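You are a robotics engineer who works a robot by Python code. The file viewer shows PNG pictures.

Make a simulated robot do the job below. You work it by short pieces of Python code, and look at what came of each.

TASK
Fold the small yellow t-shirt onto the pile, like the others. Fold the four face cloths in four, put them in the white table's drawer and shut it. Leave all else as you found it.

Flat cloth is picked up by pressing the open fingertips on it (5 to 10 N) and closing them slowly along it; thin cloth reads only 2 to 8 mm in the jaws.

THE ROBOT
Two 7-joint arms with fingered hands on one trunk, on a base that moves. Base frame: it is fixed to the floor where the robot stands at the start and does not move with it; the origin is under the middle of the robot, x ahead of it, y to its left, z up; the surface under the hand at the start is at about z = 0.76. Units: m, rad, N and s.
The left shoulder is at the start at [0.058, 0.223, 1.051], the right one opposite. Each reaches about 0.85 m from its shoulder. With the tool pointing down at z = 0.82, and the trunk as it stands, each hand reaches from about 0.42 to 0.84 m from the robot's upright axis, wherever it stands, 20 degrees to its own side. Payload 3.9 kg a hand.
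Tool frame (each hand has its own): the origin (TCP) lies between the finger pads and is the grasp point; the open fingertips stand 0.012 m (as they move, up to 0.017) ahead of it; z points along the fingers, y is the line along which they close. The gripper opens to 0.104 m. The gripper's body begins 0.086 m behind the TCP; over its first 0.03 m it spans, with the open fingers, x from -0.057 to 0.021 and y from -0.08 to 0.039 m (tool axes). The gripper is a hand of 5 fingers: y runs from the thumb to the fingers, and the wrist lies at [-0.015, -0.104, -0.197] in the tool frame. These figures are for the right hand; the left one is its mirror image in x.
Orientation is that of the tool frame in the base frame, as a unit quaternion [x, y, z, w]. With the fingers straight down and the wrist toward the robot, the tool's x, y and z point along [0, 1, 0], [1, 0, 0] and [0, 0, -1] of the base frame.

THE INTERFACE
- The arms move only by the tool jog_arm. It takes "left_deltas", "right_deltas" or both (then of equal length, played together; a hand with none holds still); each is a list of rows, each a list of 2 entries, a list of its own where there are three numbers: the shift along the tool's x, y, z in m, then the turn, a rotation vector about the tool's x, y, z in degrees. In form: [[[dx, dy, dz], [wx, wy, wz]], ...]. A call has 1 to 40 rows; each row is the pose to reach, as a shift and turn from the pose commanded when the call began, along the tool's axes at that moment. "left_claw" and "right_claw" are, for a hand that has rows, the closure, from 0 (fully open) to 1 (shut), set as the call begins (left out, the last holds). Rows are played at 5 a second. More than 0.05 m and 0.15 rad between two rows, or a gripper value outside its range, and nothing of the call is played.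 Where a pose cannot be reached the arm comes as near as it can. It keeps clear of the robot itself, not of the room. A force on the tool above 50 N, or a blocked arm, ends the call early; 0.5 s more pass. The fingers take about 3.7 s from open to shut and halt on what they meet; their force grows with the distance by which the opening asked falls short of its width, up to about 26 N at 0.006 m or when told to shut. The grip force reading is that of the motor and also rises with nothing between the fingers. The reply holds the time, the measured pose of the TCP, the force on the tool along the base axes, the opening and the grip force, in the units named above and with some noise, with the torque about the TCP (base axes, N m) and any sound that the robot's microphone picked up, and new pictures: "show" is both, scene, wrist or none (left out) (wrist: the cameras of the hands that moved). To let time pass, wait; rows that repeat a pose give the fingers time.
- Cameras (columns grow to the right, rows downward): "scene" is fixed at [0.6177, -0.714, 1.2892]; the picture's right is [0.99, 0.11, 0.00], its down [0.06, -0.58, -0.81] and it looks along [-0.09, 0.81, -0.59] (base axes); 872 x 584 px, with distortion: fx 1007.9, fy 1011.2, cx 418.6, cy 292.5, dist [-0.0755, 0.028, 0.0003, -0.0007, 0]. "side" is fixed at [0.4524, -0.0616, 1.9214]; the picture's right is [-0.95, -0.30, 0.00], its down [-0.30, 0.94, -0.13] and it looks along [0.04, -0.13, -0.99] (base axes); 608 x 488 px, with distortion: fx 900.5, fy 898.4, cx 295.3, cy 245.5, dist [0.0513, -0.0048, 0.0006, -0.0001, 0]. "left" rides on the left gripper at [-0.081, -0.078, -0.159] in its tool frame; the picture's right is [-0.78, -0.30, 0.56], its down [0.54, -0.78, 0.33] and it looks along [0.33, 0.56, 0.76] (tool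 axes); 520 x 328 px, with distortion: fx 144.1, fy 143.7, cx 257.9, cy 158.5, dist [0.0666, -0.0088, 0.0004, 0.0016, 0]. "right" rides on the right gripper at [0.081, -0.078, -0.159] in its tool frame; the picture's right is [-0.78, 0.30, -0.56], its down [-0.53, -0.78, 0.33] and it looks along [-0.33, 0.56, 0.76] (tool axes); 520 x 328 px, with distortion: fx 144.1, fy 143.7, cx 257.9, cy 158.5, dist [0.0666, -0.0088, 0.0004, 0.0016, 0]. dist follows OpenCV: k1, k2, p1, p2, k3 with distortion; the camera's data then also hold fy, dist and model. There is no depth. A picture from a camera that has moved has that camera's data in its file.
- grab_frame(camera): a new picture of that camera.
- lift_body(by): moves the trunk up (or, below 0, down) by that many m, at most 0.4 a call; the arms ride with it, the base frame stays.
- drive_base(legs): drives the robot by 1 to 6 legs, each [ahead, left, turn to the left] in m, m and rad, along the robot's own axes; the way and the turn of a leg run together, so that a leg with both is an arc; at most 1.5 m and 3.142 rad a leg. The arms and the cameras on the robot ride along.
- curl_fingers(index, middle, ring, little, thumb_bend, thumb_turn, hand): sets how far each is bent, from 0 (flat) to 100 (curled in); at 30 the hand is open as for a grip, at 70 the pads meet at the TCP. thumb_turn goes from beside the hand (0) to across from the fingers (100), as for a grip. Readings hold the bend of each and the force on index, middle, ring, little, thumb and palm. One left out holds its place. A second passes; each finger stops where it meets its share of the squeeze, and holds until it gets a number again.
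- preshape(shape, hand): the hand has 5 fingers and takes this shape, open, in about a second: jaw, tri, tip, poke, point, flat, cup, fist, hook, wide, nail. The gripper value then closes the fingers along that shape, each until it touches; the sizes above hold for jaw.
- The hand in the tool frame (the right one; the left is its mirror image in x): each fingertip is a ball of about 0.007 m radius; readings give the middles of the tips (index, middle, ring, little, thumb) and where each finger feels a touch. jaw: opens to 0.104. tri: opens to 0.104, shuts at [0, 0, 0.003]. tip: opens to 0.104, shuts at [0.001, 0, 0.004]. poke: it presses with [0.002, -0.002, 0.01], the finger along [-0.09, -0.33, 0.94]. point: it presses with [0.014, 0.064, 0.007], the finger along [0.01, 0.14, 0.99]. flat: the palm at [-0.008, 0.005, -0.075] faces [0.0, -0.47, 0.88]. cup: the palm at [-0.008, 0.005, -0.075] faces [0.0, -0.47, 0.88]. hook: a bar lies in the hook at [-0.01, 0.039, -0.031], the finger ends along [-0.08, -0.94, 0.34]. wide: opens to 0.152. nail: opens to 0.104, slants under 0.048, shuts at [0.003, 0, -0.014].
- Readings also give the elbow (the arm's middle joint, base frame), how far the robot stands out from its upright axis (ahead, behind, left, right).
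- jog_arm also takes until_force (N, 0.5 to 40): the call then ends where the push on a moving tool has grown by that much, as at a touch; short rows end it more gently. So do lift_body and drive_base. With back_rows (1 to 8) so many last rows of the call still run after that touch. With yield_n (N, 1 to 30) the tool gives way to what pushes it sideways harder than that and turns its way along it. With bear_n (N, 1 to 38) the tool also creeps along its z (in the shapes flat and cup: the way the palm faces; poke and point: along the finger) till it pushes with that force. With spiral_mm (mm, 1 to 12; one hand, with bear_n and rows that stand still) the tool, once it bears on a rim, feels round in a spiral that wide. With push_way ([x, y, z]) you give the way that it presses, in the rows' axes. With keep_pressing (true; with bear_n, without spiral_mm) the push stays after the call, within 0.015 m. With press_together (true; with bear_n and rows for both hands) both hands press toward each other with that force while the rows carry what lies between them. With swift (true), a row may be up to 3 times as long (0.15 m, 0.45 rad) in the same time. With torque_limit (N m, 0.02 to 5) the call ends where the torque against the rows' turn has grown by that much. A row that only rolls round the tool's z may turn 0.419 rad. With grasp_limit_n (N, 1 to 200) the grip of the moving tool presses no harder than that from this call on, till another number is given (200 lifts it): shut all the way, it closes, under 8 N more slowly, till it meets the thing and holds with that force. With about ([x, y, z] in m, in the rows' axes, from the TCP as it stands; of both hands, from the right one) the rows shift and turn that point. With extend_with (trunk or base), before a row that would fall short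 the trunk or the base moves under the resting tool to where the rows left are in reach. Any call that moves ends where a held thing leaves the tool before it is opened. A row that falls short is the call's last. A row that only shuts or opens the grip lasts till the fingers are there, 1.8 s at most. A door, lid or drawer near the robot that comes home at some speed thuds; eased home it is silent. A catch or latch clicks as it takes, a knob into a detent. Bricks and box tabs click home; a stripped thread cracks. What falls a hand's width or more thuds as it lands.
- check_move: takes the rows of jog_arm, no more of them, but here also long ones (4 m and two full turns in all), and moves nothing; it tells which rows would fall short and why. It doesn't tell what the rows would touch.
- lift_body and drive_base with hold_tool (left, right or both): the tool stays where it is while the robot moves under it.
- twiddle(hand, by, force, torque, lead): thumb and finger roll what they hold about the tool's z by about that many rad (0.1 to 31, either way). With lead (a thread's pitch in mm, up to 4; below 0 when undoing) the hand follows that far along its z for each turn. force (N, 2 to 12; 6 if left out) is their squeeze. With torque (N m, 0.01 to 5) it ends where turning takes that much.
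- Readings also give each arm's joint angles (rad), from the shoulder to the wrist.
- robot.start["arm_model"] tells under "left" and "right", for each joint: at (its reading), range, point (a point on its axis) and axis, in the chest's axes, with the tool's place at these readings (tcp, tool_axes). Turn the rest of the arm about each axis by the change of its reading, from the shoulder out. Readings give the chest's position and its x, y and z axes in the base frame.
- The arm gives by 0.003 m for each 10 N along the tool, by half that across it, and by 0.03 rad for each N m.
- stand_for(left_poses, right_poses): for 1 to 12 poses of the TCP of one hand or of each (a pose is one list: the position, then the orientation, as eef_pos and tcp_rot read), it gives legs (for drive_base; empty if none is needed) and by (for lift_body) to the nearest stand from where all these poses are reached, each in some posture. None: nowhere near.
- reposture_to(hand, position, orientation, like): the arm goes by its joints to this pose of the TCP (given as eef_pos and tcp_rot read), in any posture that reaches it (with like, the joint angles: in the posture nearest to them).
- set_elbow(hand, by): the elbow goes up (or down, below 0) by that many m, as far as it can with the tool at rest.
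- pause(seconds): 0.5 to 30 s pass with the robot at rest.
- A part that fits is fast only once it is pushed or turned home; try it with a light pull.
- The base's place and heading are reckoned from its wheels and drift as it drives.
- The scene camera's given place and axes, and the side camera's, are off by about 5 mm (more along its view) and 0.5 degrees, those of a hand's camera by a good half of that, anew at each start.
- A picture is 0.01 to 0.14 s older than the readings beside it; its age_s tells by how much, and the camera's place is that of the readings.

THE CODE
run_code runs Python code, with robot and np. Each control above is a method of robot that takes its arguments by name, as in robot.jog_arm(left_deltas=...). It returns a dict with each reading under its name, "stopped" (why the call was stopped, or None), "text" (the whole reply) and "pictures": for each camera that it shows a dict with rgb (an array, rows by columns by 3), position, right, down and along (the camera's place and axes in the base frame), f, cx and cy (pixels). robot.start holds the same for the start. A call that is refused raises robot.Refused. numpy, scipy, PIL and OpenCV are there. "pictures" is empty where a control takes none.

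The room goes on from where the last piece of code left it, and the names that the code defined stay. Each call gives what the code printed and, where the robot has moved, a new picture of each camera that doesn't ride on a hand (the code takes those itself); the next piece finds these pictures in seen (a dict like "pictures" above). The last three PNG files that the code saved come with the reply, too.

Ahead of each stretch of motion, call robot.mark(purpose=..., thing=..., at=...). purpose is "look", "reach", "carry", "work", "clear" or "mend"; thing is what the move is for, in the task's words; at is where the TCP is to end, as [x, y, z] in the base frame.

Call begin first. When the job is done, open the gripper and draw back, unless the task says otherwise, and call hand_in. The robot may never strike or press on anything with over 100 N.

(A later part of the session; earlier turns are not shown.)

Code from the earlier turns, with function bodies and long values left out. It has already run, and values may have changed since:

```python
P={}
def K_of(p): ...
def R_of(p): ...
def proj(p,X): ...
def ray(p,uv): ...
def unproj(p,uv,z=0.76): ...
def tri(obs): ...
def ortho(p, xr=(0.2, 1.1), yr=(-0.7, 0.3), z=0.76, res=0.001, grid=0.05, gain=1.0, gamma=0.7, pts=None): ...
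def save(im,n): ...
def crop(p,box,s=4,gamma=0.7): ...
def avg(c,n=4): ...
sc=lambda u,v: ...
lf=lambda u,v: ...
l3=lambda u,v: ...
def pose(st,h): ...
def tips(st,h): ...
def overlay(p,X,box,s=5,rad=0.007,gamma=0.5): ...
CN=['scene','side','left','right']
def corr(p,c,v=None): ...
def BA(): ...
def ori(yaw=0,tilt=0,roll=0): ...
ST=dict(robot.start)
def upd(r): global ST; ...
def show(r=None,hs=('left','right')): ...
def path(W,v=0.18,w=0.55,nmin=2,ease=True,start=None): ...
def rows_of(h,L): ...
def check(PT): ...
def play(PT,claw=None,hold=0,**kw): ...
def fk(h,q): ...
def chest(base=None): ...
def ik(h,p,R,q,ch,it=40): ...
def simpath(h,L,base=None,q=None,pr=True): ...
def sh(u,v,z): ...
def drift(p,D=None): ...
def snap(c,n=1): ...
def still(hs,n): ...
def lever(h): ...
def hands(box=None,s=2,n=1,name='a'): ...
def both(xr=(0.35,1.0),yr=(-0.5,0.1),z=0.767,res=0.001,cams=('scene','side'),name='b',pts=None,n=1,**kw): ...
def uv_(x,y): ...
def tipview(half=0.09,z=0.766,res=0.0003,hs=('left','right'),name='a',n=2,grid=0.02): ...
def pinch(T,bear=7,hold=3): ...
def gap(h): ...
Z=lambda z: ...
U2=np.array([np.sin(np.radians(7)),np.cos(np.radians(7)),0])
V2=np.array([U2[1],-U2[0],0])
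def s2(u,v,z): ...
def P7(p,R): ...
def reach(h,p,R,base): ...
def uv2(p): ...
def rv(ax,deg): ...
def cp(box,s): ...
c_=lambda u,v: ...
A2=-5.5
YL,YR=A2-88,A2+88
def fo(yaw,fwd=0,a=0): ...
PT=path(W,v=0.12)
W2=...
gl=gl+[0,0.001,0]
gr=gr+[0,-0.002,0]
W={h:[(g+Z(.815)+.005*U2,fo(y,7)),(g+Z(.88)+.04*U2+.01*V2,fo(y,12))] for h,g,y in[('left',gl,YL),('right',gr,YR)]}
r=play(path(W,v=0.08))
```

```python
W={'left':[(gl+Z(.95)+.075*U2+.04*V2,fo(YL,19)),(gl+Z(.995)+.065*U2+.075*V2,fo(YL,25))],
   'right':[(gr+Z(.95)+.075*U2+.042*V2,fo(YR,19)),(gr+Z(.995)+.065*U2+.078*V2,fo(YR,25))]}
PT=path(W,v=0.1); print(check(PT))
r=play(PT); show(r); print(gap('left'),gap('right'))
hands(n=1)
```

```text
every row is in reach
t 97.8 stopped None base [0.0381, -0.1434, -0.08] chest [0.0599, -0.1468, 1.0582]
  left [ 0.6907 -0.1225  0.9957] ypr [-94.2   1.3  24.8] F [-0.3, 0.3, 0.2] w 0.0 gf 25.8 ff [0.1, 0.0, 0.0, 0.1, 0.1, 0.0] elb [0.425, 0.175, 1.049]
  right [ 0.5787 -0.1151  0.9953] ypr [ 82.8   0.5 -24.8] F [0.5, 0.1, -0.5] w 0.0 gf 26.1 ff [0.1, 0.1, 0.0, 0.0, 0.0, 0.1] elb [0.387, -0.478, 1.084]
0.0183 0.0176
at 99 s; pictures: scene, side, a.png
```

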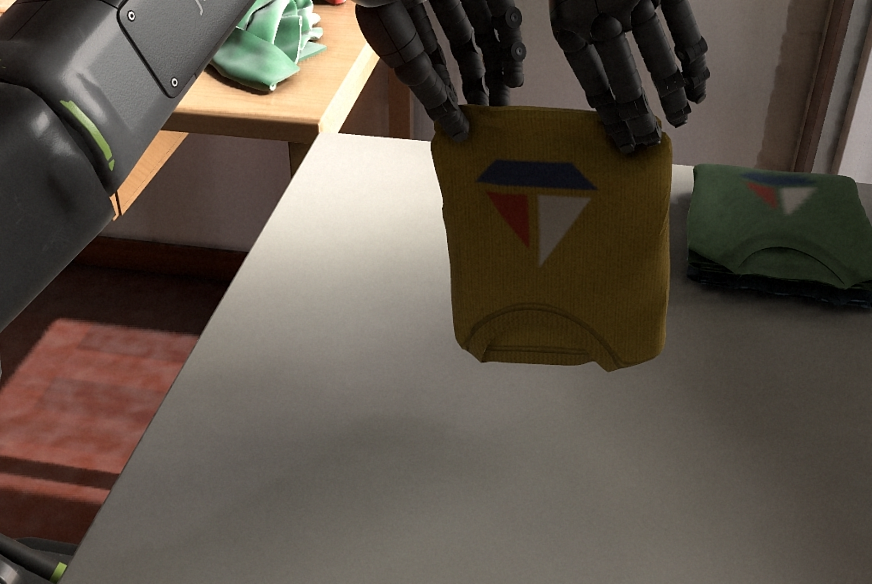

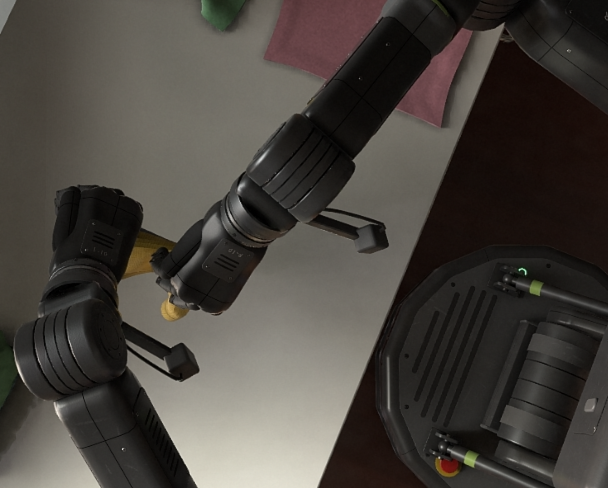

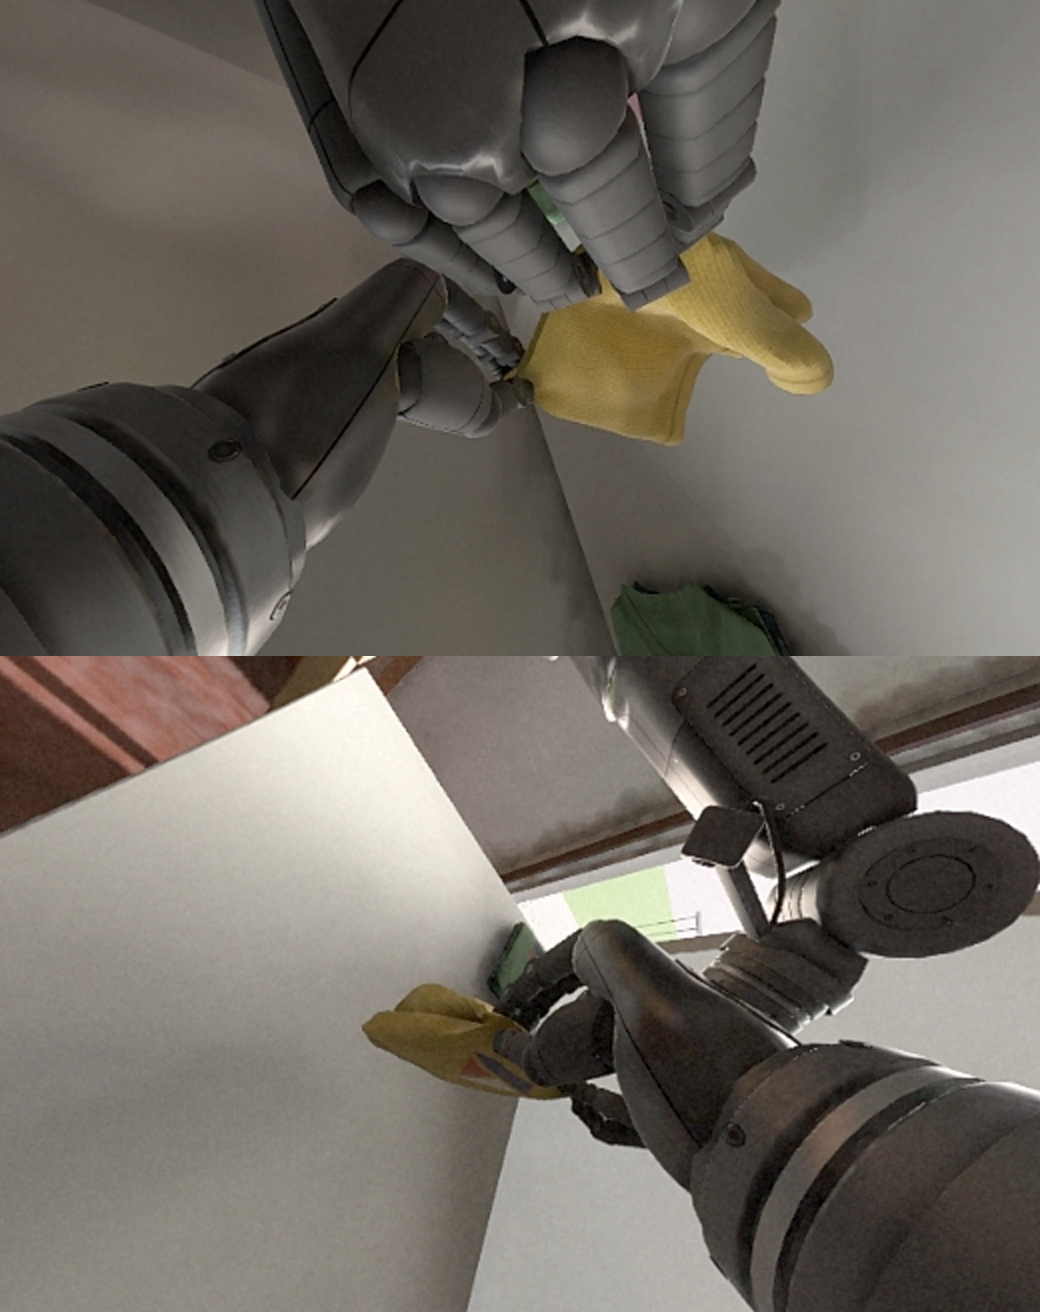

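```python
P['scene']=snap('scene',2)
# packet plane: through the two TCPs
def onplane(p,uv,p0,n):
    d=ray(p,uv); t=((p0-p['position'])@n)/(d@n); return p['position']+d*t[:,None]
pl,pr=pose(ST,'left')[0],pose(ST,'right')[0]
n=np.cross(pl-pr,[0,0,1]); n/=np.linalg.norm(n)
for off in (0,-0.012):
    print(onplane(P['scene'],[(483,362),(612,372),(458,343),(662,355),(432,140),(672,140),(540,108)],pl+np.array([0,off,0]),n).round(3))
save(np.hstack([crop(P['left'],(230,80,430,240),4,.6),crop(P['right'],(150,120,350,280),4,.6)]),'a')
save(ortho(P['scene'],xr=(0.72,1.02),yr=(-0.05,0.27),z=0.795,res=0.0005,gamma=0.5,grid=0.02),'b')
```

```text
[[ 0.602 -0.117  0.792]
 [ 0.699 -0.123  0.796]
 [ 0.583 -0.115  0.808]
 [ 0.733 -0.125  0.817]
 [ 0.561 -0.114  0.977]
 [ 0.715 -0.124  0.991]
 [ 0.631 -0.119  1.006]]
[[ 0.602 -0.129  0.802]
 [ 0.697 -0.135  0.806]
 [ 0.583 -0.127  0.818]
 [ 0.731 -0.137  0.827]
 [ 0.563 -0.126  0.983]
 [ 0.713 -0.136  0.997]
 [ 0.63  -0.131  1.012]]
at 99 s; pictures: a.png, b.png
```

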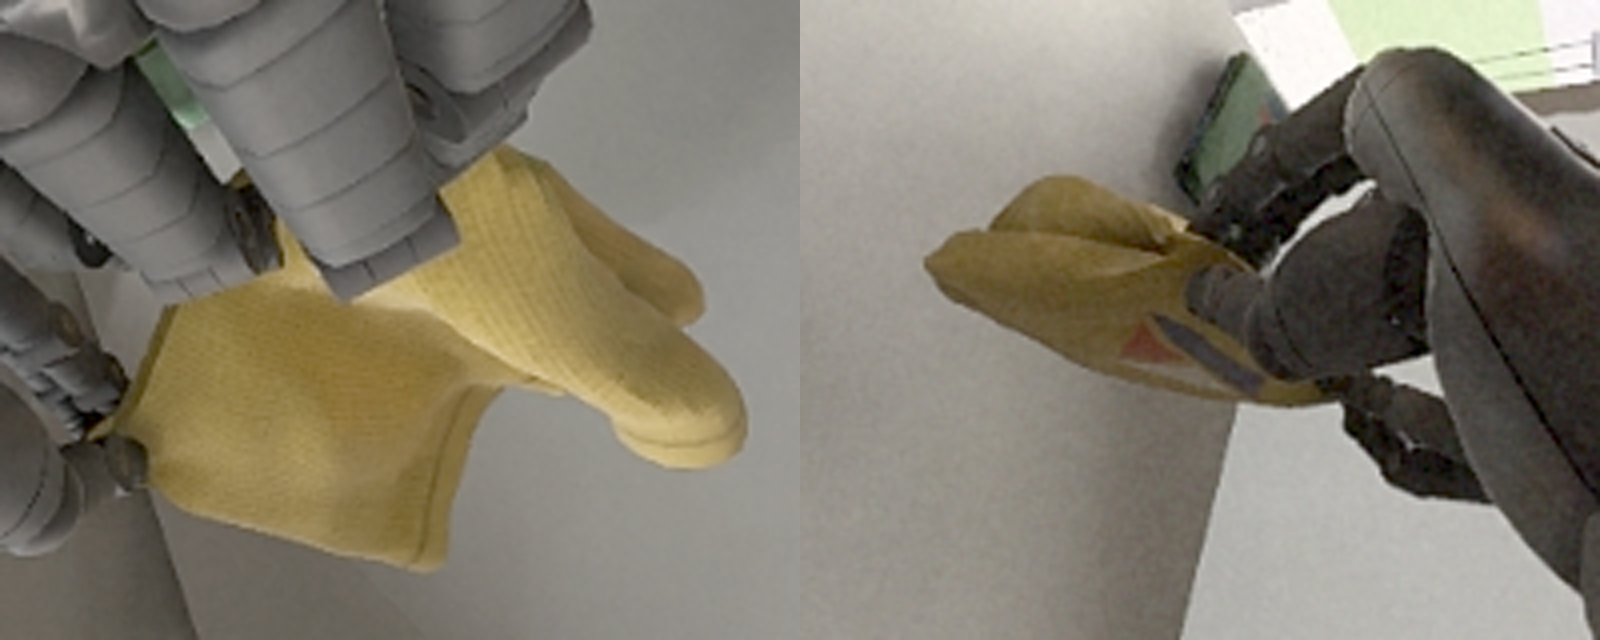

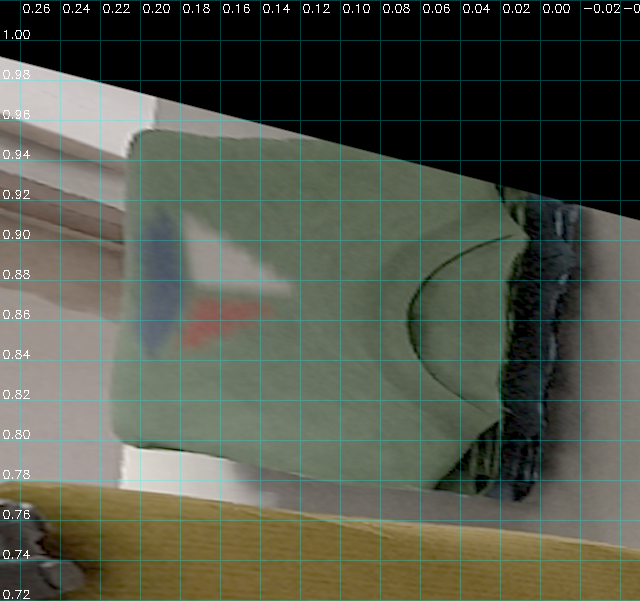

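```python
def leg_to(x,y,th):
    b=ST['robot x, y, heading']; d=np.array([x-b[0],y-b[1]]); a=th-b[2]; m=b[2]+a/2
    k=1 if abs(a)<1e-4 else (a/2)/np.sin(a/2)
    return [float(k*(d[0]*np.cos(m)+d[1]*np.sin(m))),float(k*(-d[0]*np.sin(m)+d[1]*np.cos(m))),float(a)]
robot.mark(purpose='carry',thing='small yellow t-shirt',at=[0.93,0.19,0.825])
r=upd(robot.drive_base(legs=[leg_to(0.038,-0.065,-0.02)],hold_tool='both')); show(r)
if not r['stopped']:
    r=upd(robot.drive_base(legs=[leg_to(0.222,0.025,-0.02)])); show(r)
print(r['stands out'])
hands(n=1)
```

```text
t 101.3 stopped None base [0.0452, -0.0671, -0.026] chest [0.0604, -0.0697, 1.057]
  left [ 0.6911 -0.1254  0.9952] ypr [-93.9   1.4  24.9] F [0.3, 0.3, 0.0] w 0.0 gf 25.5 ff [0.0, 0.0, 0.0, 0.0, 0.0, 0.0] elb [0.427, 0.187, 1.063]
  right [ 0.5792 -0.1184  0.9953] ypr [ 82.5   0.5 -24.9] F [0.7, -0.1, -0.2] w 0.0 gf 26.2 ff [0.0, 0.0, 0.1, 0.0, 0.0, 0.0] elb [0.369, -0.467, 1.072]
t 104.0 stopped None base [0.2143, 0.0195, -0.018] chest [0.2338, 0.0218, 1.0571]
  left [ 0.8642 -0.0344  0.9957] ypr [-94.1   1.4  25. ] F [-0.5, 0.3, 0.2] w 0.0 gf 25.8 ff [0.0, 0.0, 0.1, 0.0, 0.0, 0.0] elb [0.602, 0.278, 1.063]
  right [ 0.7522 -0.0271  0.9957] ypr [ 82.5   0.5 -25. ] F [0.6, -0.2, -0.2] w 0.0 gf 26.6 ff [0.0, 0.0, 0.1, 0.0, 0.0, 0.1] elb [0.542, -0.376, 1.073]
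[0.7, 0.42, 0.34, 0.47]
at 105 s; pictures: scene, side, a.png
```

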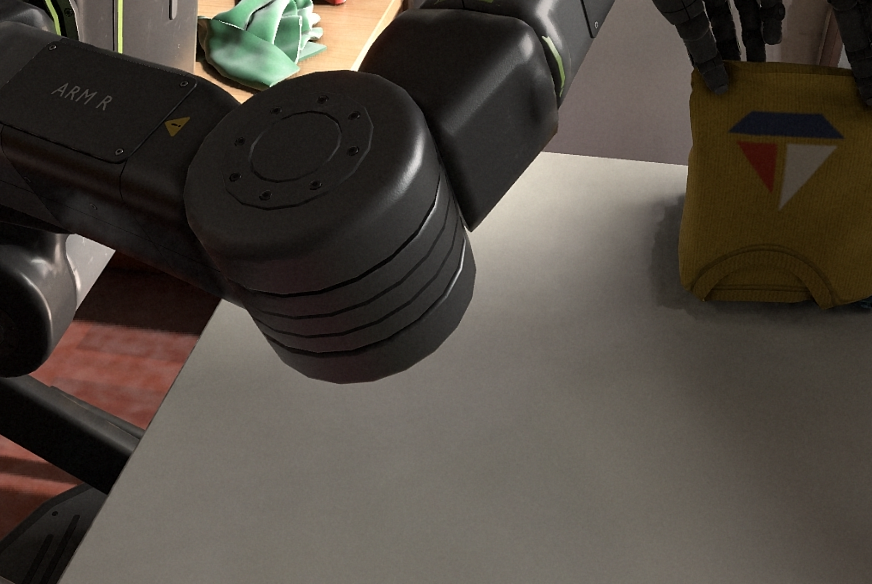

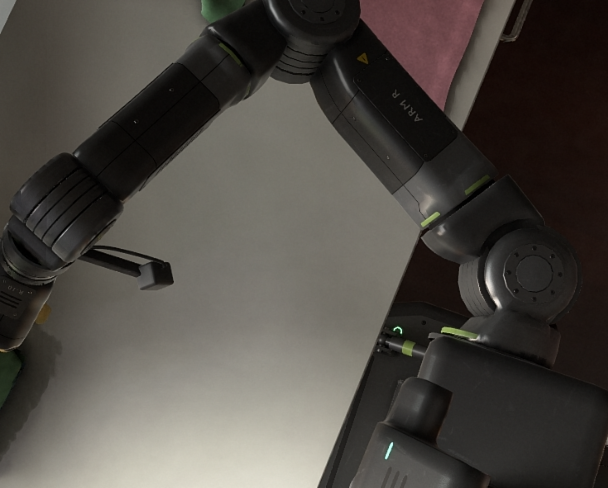

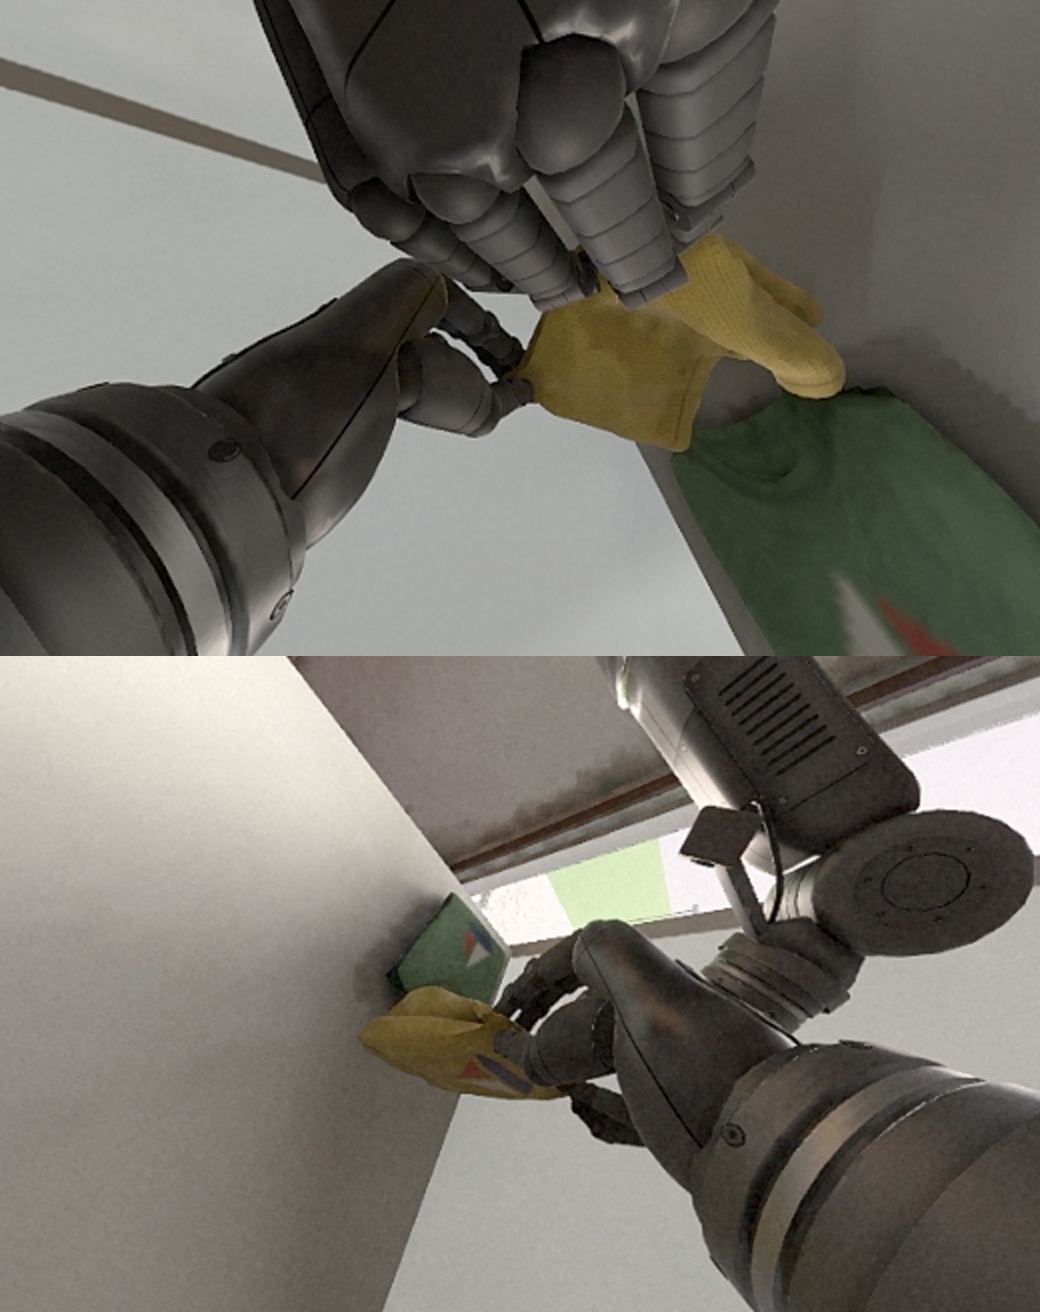

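```python
for c in CN: P[c]=snap(c,2)
kw=dict(xr=(0.72,1.02),yr=(-0.08,0.27),z=0.795,res=0.0005,gamma=0.5,grid=0.02)
save(np.hstack([ortho(P['left'],**kw),ortho(P['right'],**kw)]),'a')
T=np.vstack([tips(ST,'left'),tips(ST,'right')])
save(overlay(P['scene'],T,(650,0,872,330),4),'b')
U3=np.array([np.sin(np.radians(5.5)),np.cos(np.radians(5.5)),0]); V3=np.array([U3[1],-U3[0],0]); C3=np.array([0.857,0.014,0])
def s3(u,v,z): return C3+u*U3+v*V3+[0,0,z]
land=[(0.0,1.005,0,0),(0.05,.965,0,-6),(0.11,.905,0,-14),(0.178,.828,0,-25)]
W={h:[(s3(u,v,z),fo(y,27,a)) for u,z,_,a in land] for h,v,y in [('left',0.05,YL),('right',-0.063,YR)]}
print(check(path(W)))
```

```text
every row is in reach
at 106 s; pictures: scene, side, a.png, b.png
```

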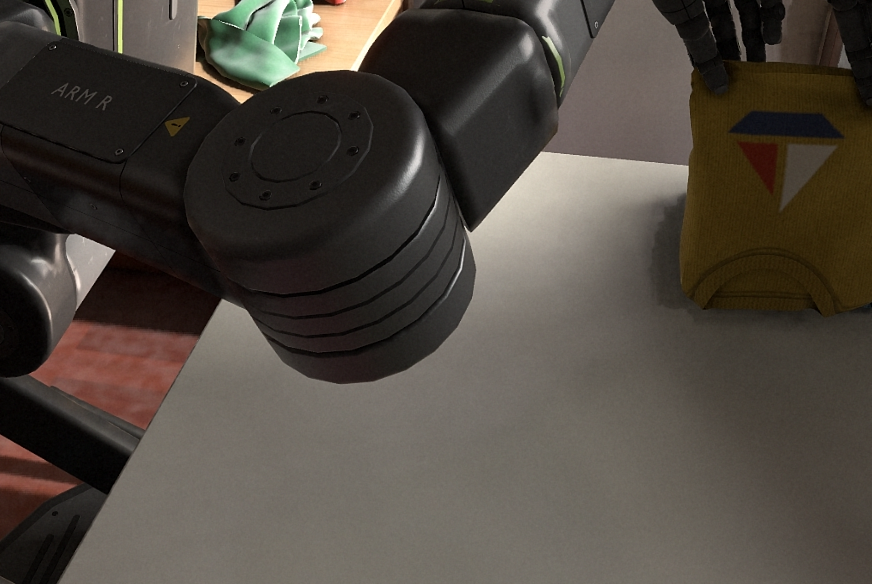

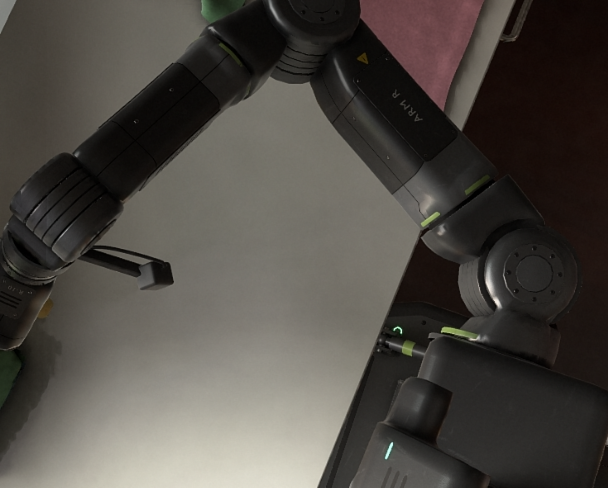

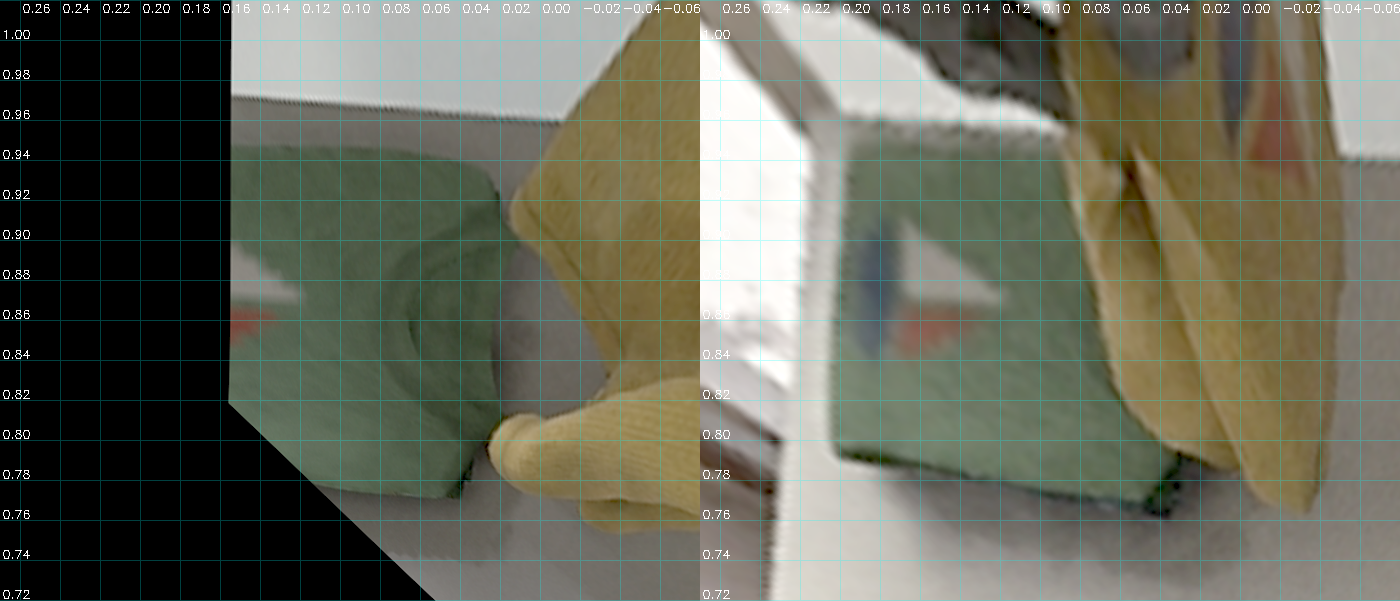

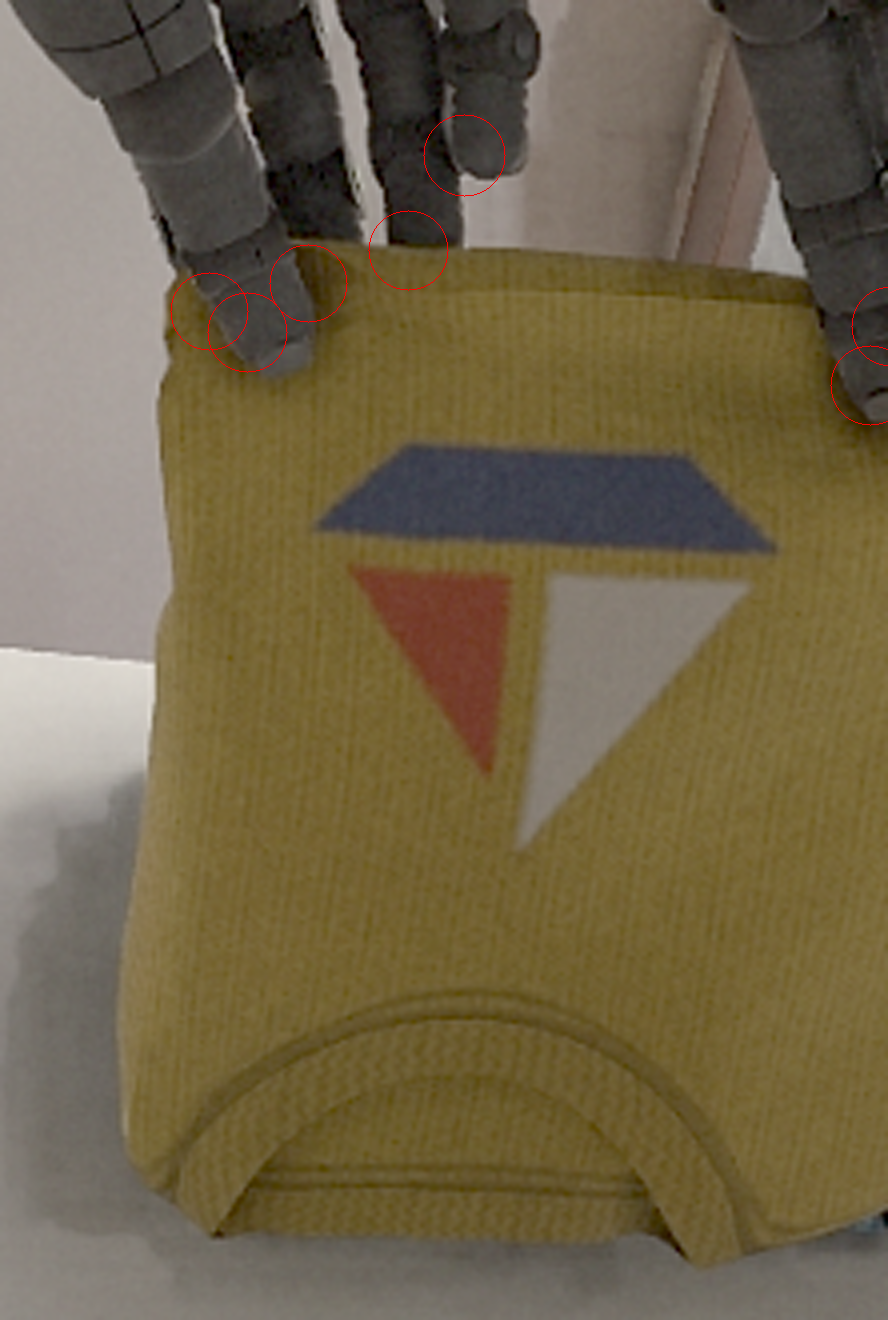

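```python
C3=np.array([0.853,0.011,0]); DRIFT=np.array([-0.005,0.0,0.0])
land=[(-0.078,0.985,0),(-0.04,.94,-4),(0.03,.91,-10),(0.10,.878,-17)]
HV=[('left',0.048,YL),('right',-0.064,YR)]
W={h:[(s3(u,v,z),fo(y,26,a)) for u,z,a in land] for h,v,y in HV}
W2={h:W[h]+[(s3(.192,v,.826),fo(y,26,-25))] for h,v,y in HV}
print(check(path(W2)))
robot.mark(purpose='carry',thing='small yellow t-shirt',at=list(s3(.19,.048,.826)))
r=play(path(W,v=0.08)); show(r)
hands(n=1)
```

```text
right hand would fall short: row 13 (row 13: joint 2 at its end (1 is at the shoulder); short by 0.008 m and 0.017 rad; no clear posture reaches the last pose from here; it does with the base 0.071 m ahead and 0.071 to the left; it does with the tool turned by [0.244, 0.017, 0.105] rad about the base axes; with extend_with the robot looks for a place from which the rows are in reach)
t 110.7 stopped None base [0.2143, 0.0195, -0.018] chest [0.2342, 0.0237, 1.0576]
  left [0.91   0.1065 0.8781] ypr [-93.9  18.4  25. ] F [0.0, 0.0, 0.2] w 0.0 gf 26.4 ff [0.0, 0.0, 0.0, 0.0, 0.0, 0.1] elb [0.567, 0.362, 0.959]
  right [0.7994 0.1179 0.8778] ypr [ 82.5 -16.8 -26.1] F [0.2, -0.4, -0.2] w 0.0 gf 25.9 ff [0.1, 0.1, 0.0, 0.0, 0.0, 0.0] elb [0.593, -0.195, 1.056]
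at 112 s; pictures: scene, side, a.png
```

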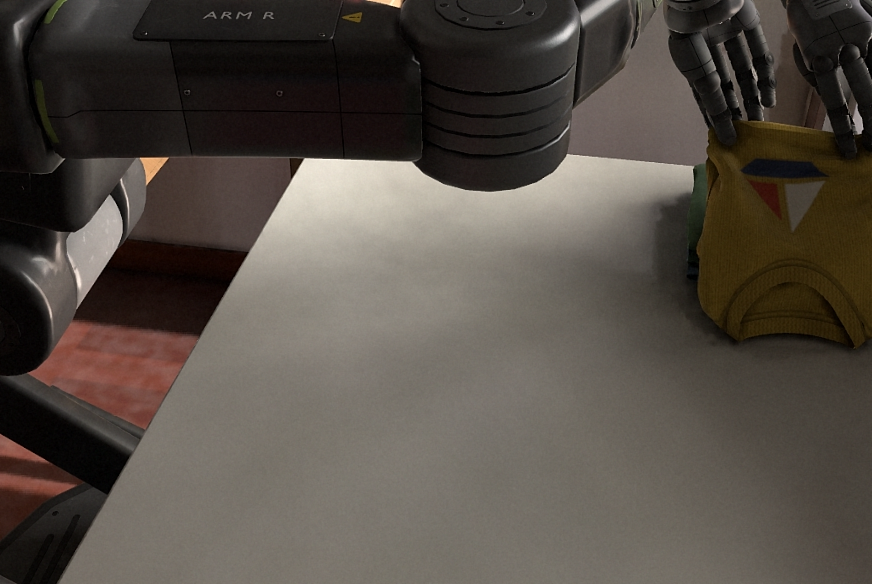

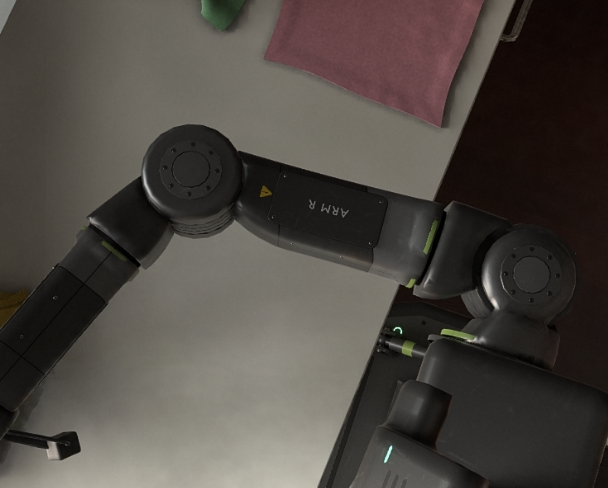

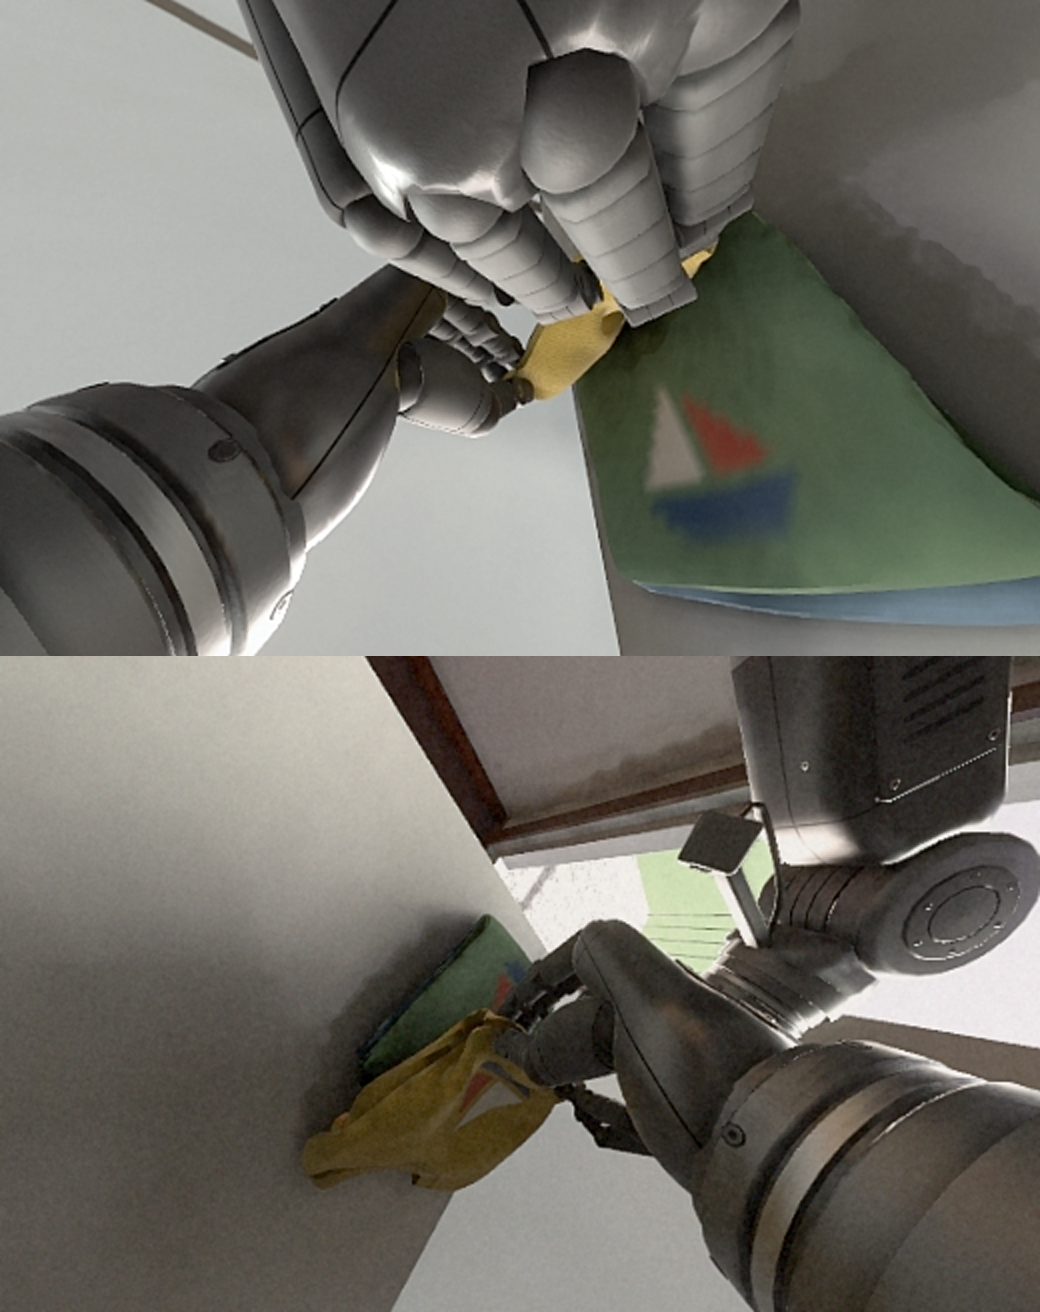

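```python
for aR in (-14,-10,-6,0):
    W={'left':[(s3(.15,.046,.852),fo(YL,26,-20)),(s3(.19,.045,.824),fo(YL,26,-22))],
       'right':[(s3(.15,-.066,.852),fo(YR-2,26,(aR-17)/2)),(s3(.19,-.067,.824),fo(YR-4,26,aR))]}
    PT=path(W,v=0.06); c=check(PT); print(aR,c)
    if c.startswith('every'): break
if c.startswith('every'):
    r=play(PT); show(r)
    hands(n=1)
    both(xr=(0.72,1.02),yr=(-0.08,0.27),z=0.805,res=0.0005,cams=('scene','right'),grid=0.02)
```

```text
-14 every row is in reach
t 115.9 stopped None base [0.2143, 0.0195, -0.018] chest [0.234, 0.0242, 1.0569]
  left [0.9157 0.1948 0.8245] ypr [-93.5  23.7  24.7] F [-0.2, -0.7, 2.5] w 0.0 gf 26.2 ff [0.1, 0.0, 0.0, 0.0, 0.0, 0.1] elb [0.552, 0.382, 0.941]
  right [0.8036 0.2057 0.8247] ypr [ 78.7 -12.  -27.1] F [0.7, -0.5, 0.5] w 0.0 gf 26.3 ff [0.1, 0.1, 0.1, 0.0, 0.0, 0.1] elb [0.581, -0.117, 1.023]
at 116 s; pictures: scene, side, a.png, b.png
```

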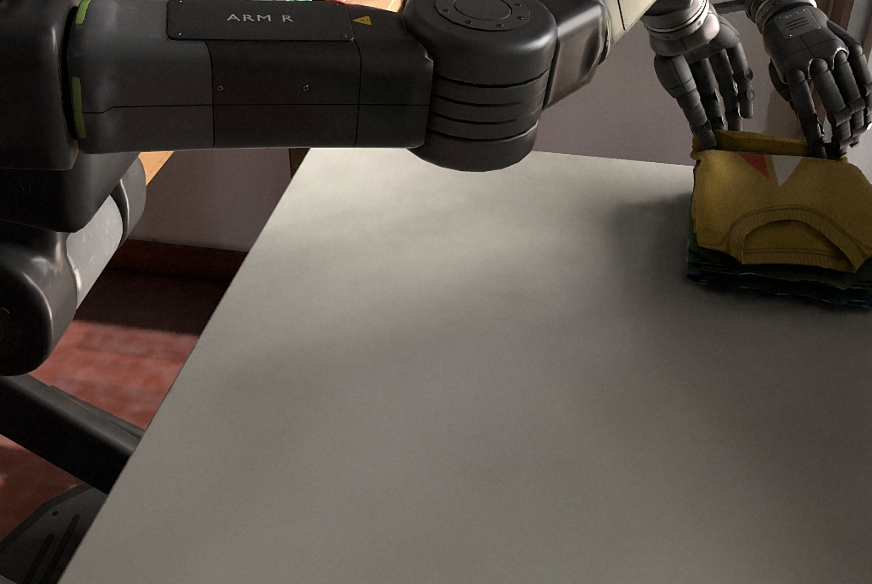

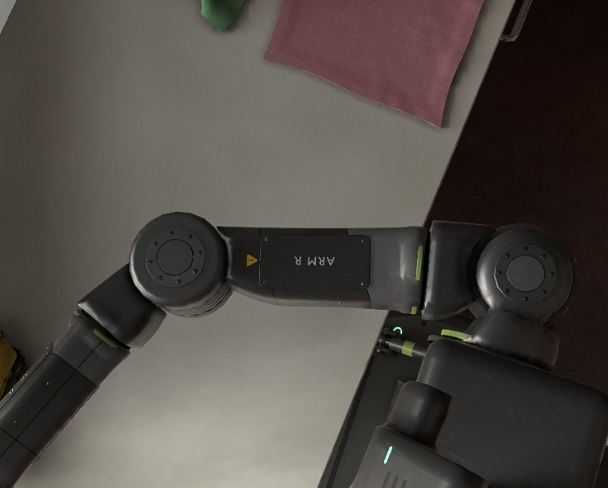

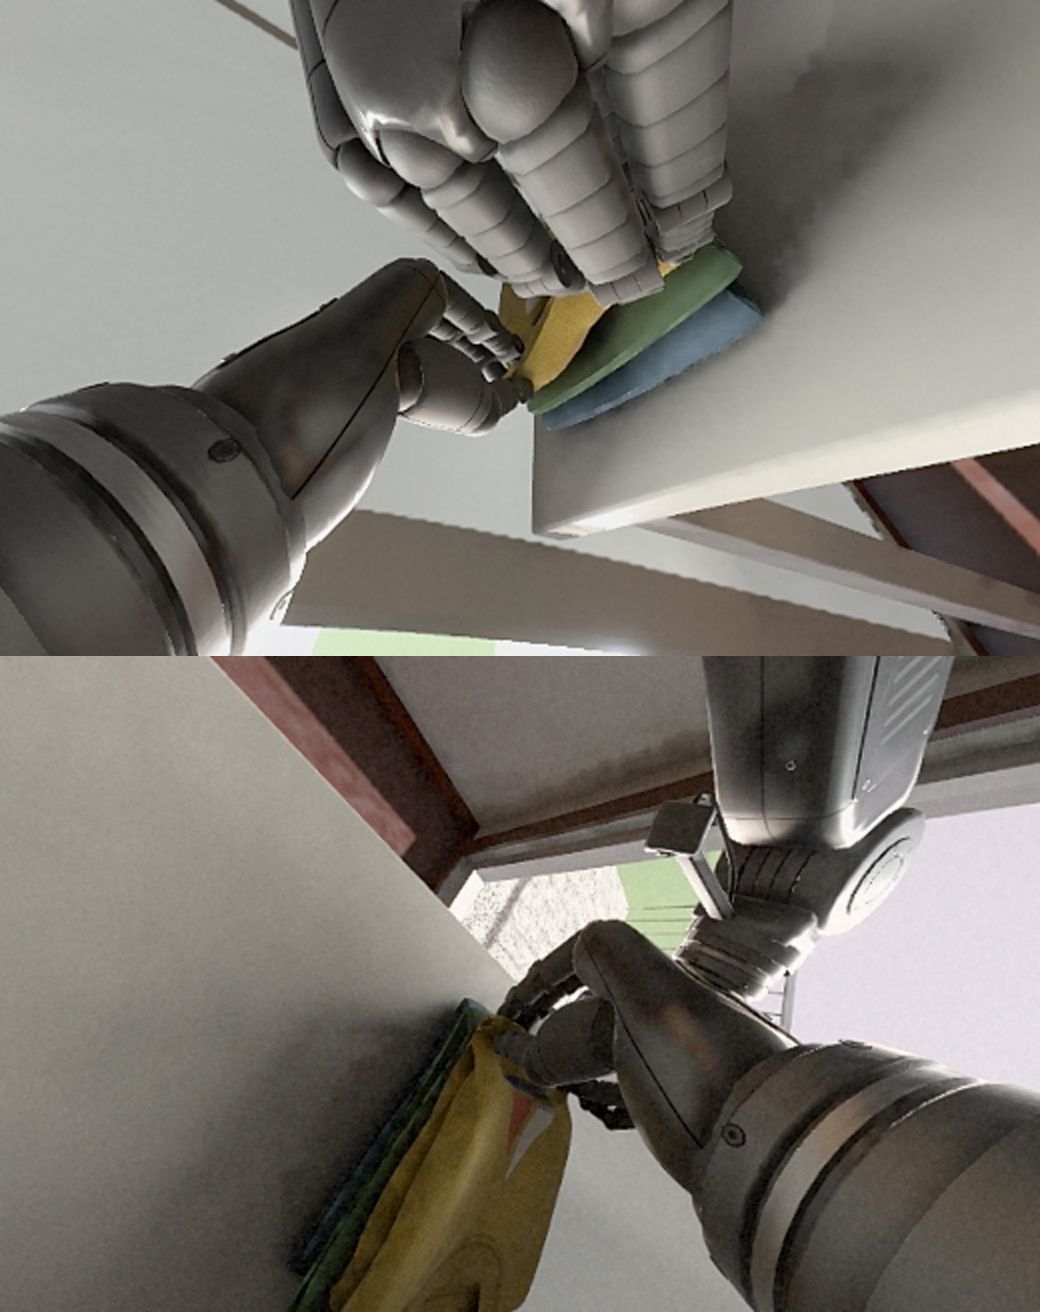

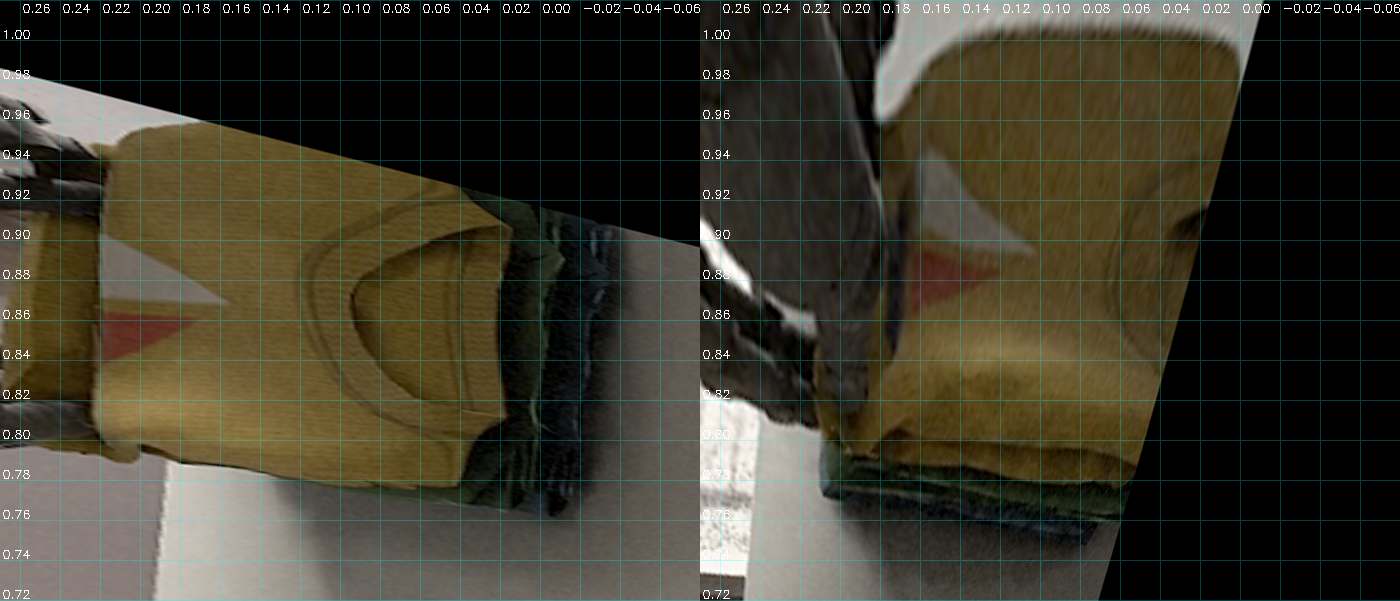

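```python
robot.mark(purpose='clear',thing='small yellow t-shirt',at=list(s3(.2,.03,.92)))
W={'left':[(s3(.197,.045,.832),fo(YL,26,-20))],'right':[(s3(.195,-.067,.829),fo(YR-5,26,-11))]}
PT=path(W,nmin=5,ease=False); print(check(PT))
r=play(PT,claw=0.72); show(r)
W={'left':[(s3(.212,.043,.86),fo(YL,26,-16)),(s3(.20,.02,.91),fo(YL+6,26,-10))],'right':[(s3(.207,-.069,.858),fo(YR-7,26,-6)),(s3(.185,-.10,.91),fo(YR-15,26,0))]}
PT=path(W,v=0.1); print(check(PT))
r=play(PT,claw=0.62); show(r)
hands(n=1)
P['scene']=snap('scene',3); save(crop(P['scene'],(660,110,872,330),5,.6),'b')
```

```text
every row is in reach
t 117.5 stopped None base [0.2143, 0.0195, -0.018] chest [0.234, 0.0245, 1.0577]
  left [0.9172 0.2032 0.8307] ypr [-93.5  21.7  24.5] F [-0.1, 0.2, 0.5] w 0.0298 gf 0.1 ff [0.0, 0.0, 0.1, 0.0, 0.0, 0.1] elb [0.554, 0.384, 0.948]
  right [0.8051 0.2119 0.8284] ypr [ 78.2  -8.4 -26.7] F [-0.2, -0.3, 0.1] w 0.0312 gf 0.2 ff [0.1, 0.0, 0.1, 0.0, 0.0, 0.0] elb [0.583, -0.123, 1.024]
every row is in reach
t 119.5 stopped None base [0.2143, 0.0195, -0.018] chest [0.2342, 0.0244, 1.0567]
  left [0.8912 0.2084 0.9103] ypr [-88.4  14.   24.2] F [0.4, 0.4, 0.4] w 0.0382 gf 0.1 ff [0.1, 0.0, 0.1, 0.0, 0.0, 0.0] elb [0.538, 0.426, 0.976]
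  right [0.7712 0.2052 0.9101] ypr [ 69.2   6.8 -25.1] F [0.0, -0.3, 0.0] w 0.0402 gf 0.1 ff [0.0, 0.1, 0.0, 0.1, 0.0, 0.0] elb [0.593, -0.184, 1.057]
at 119 s; pictures: scene, side, a.png, b.png
```

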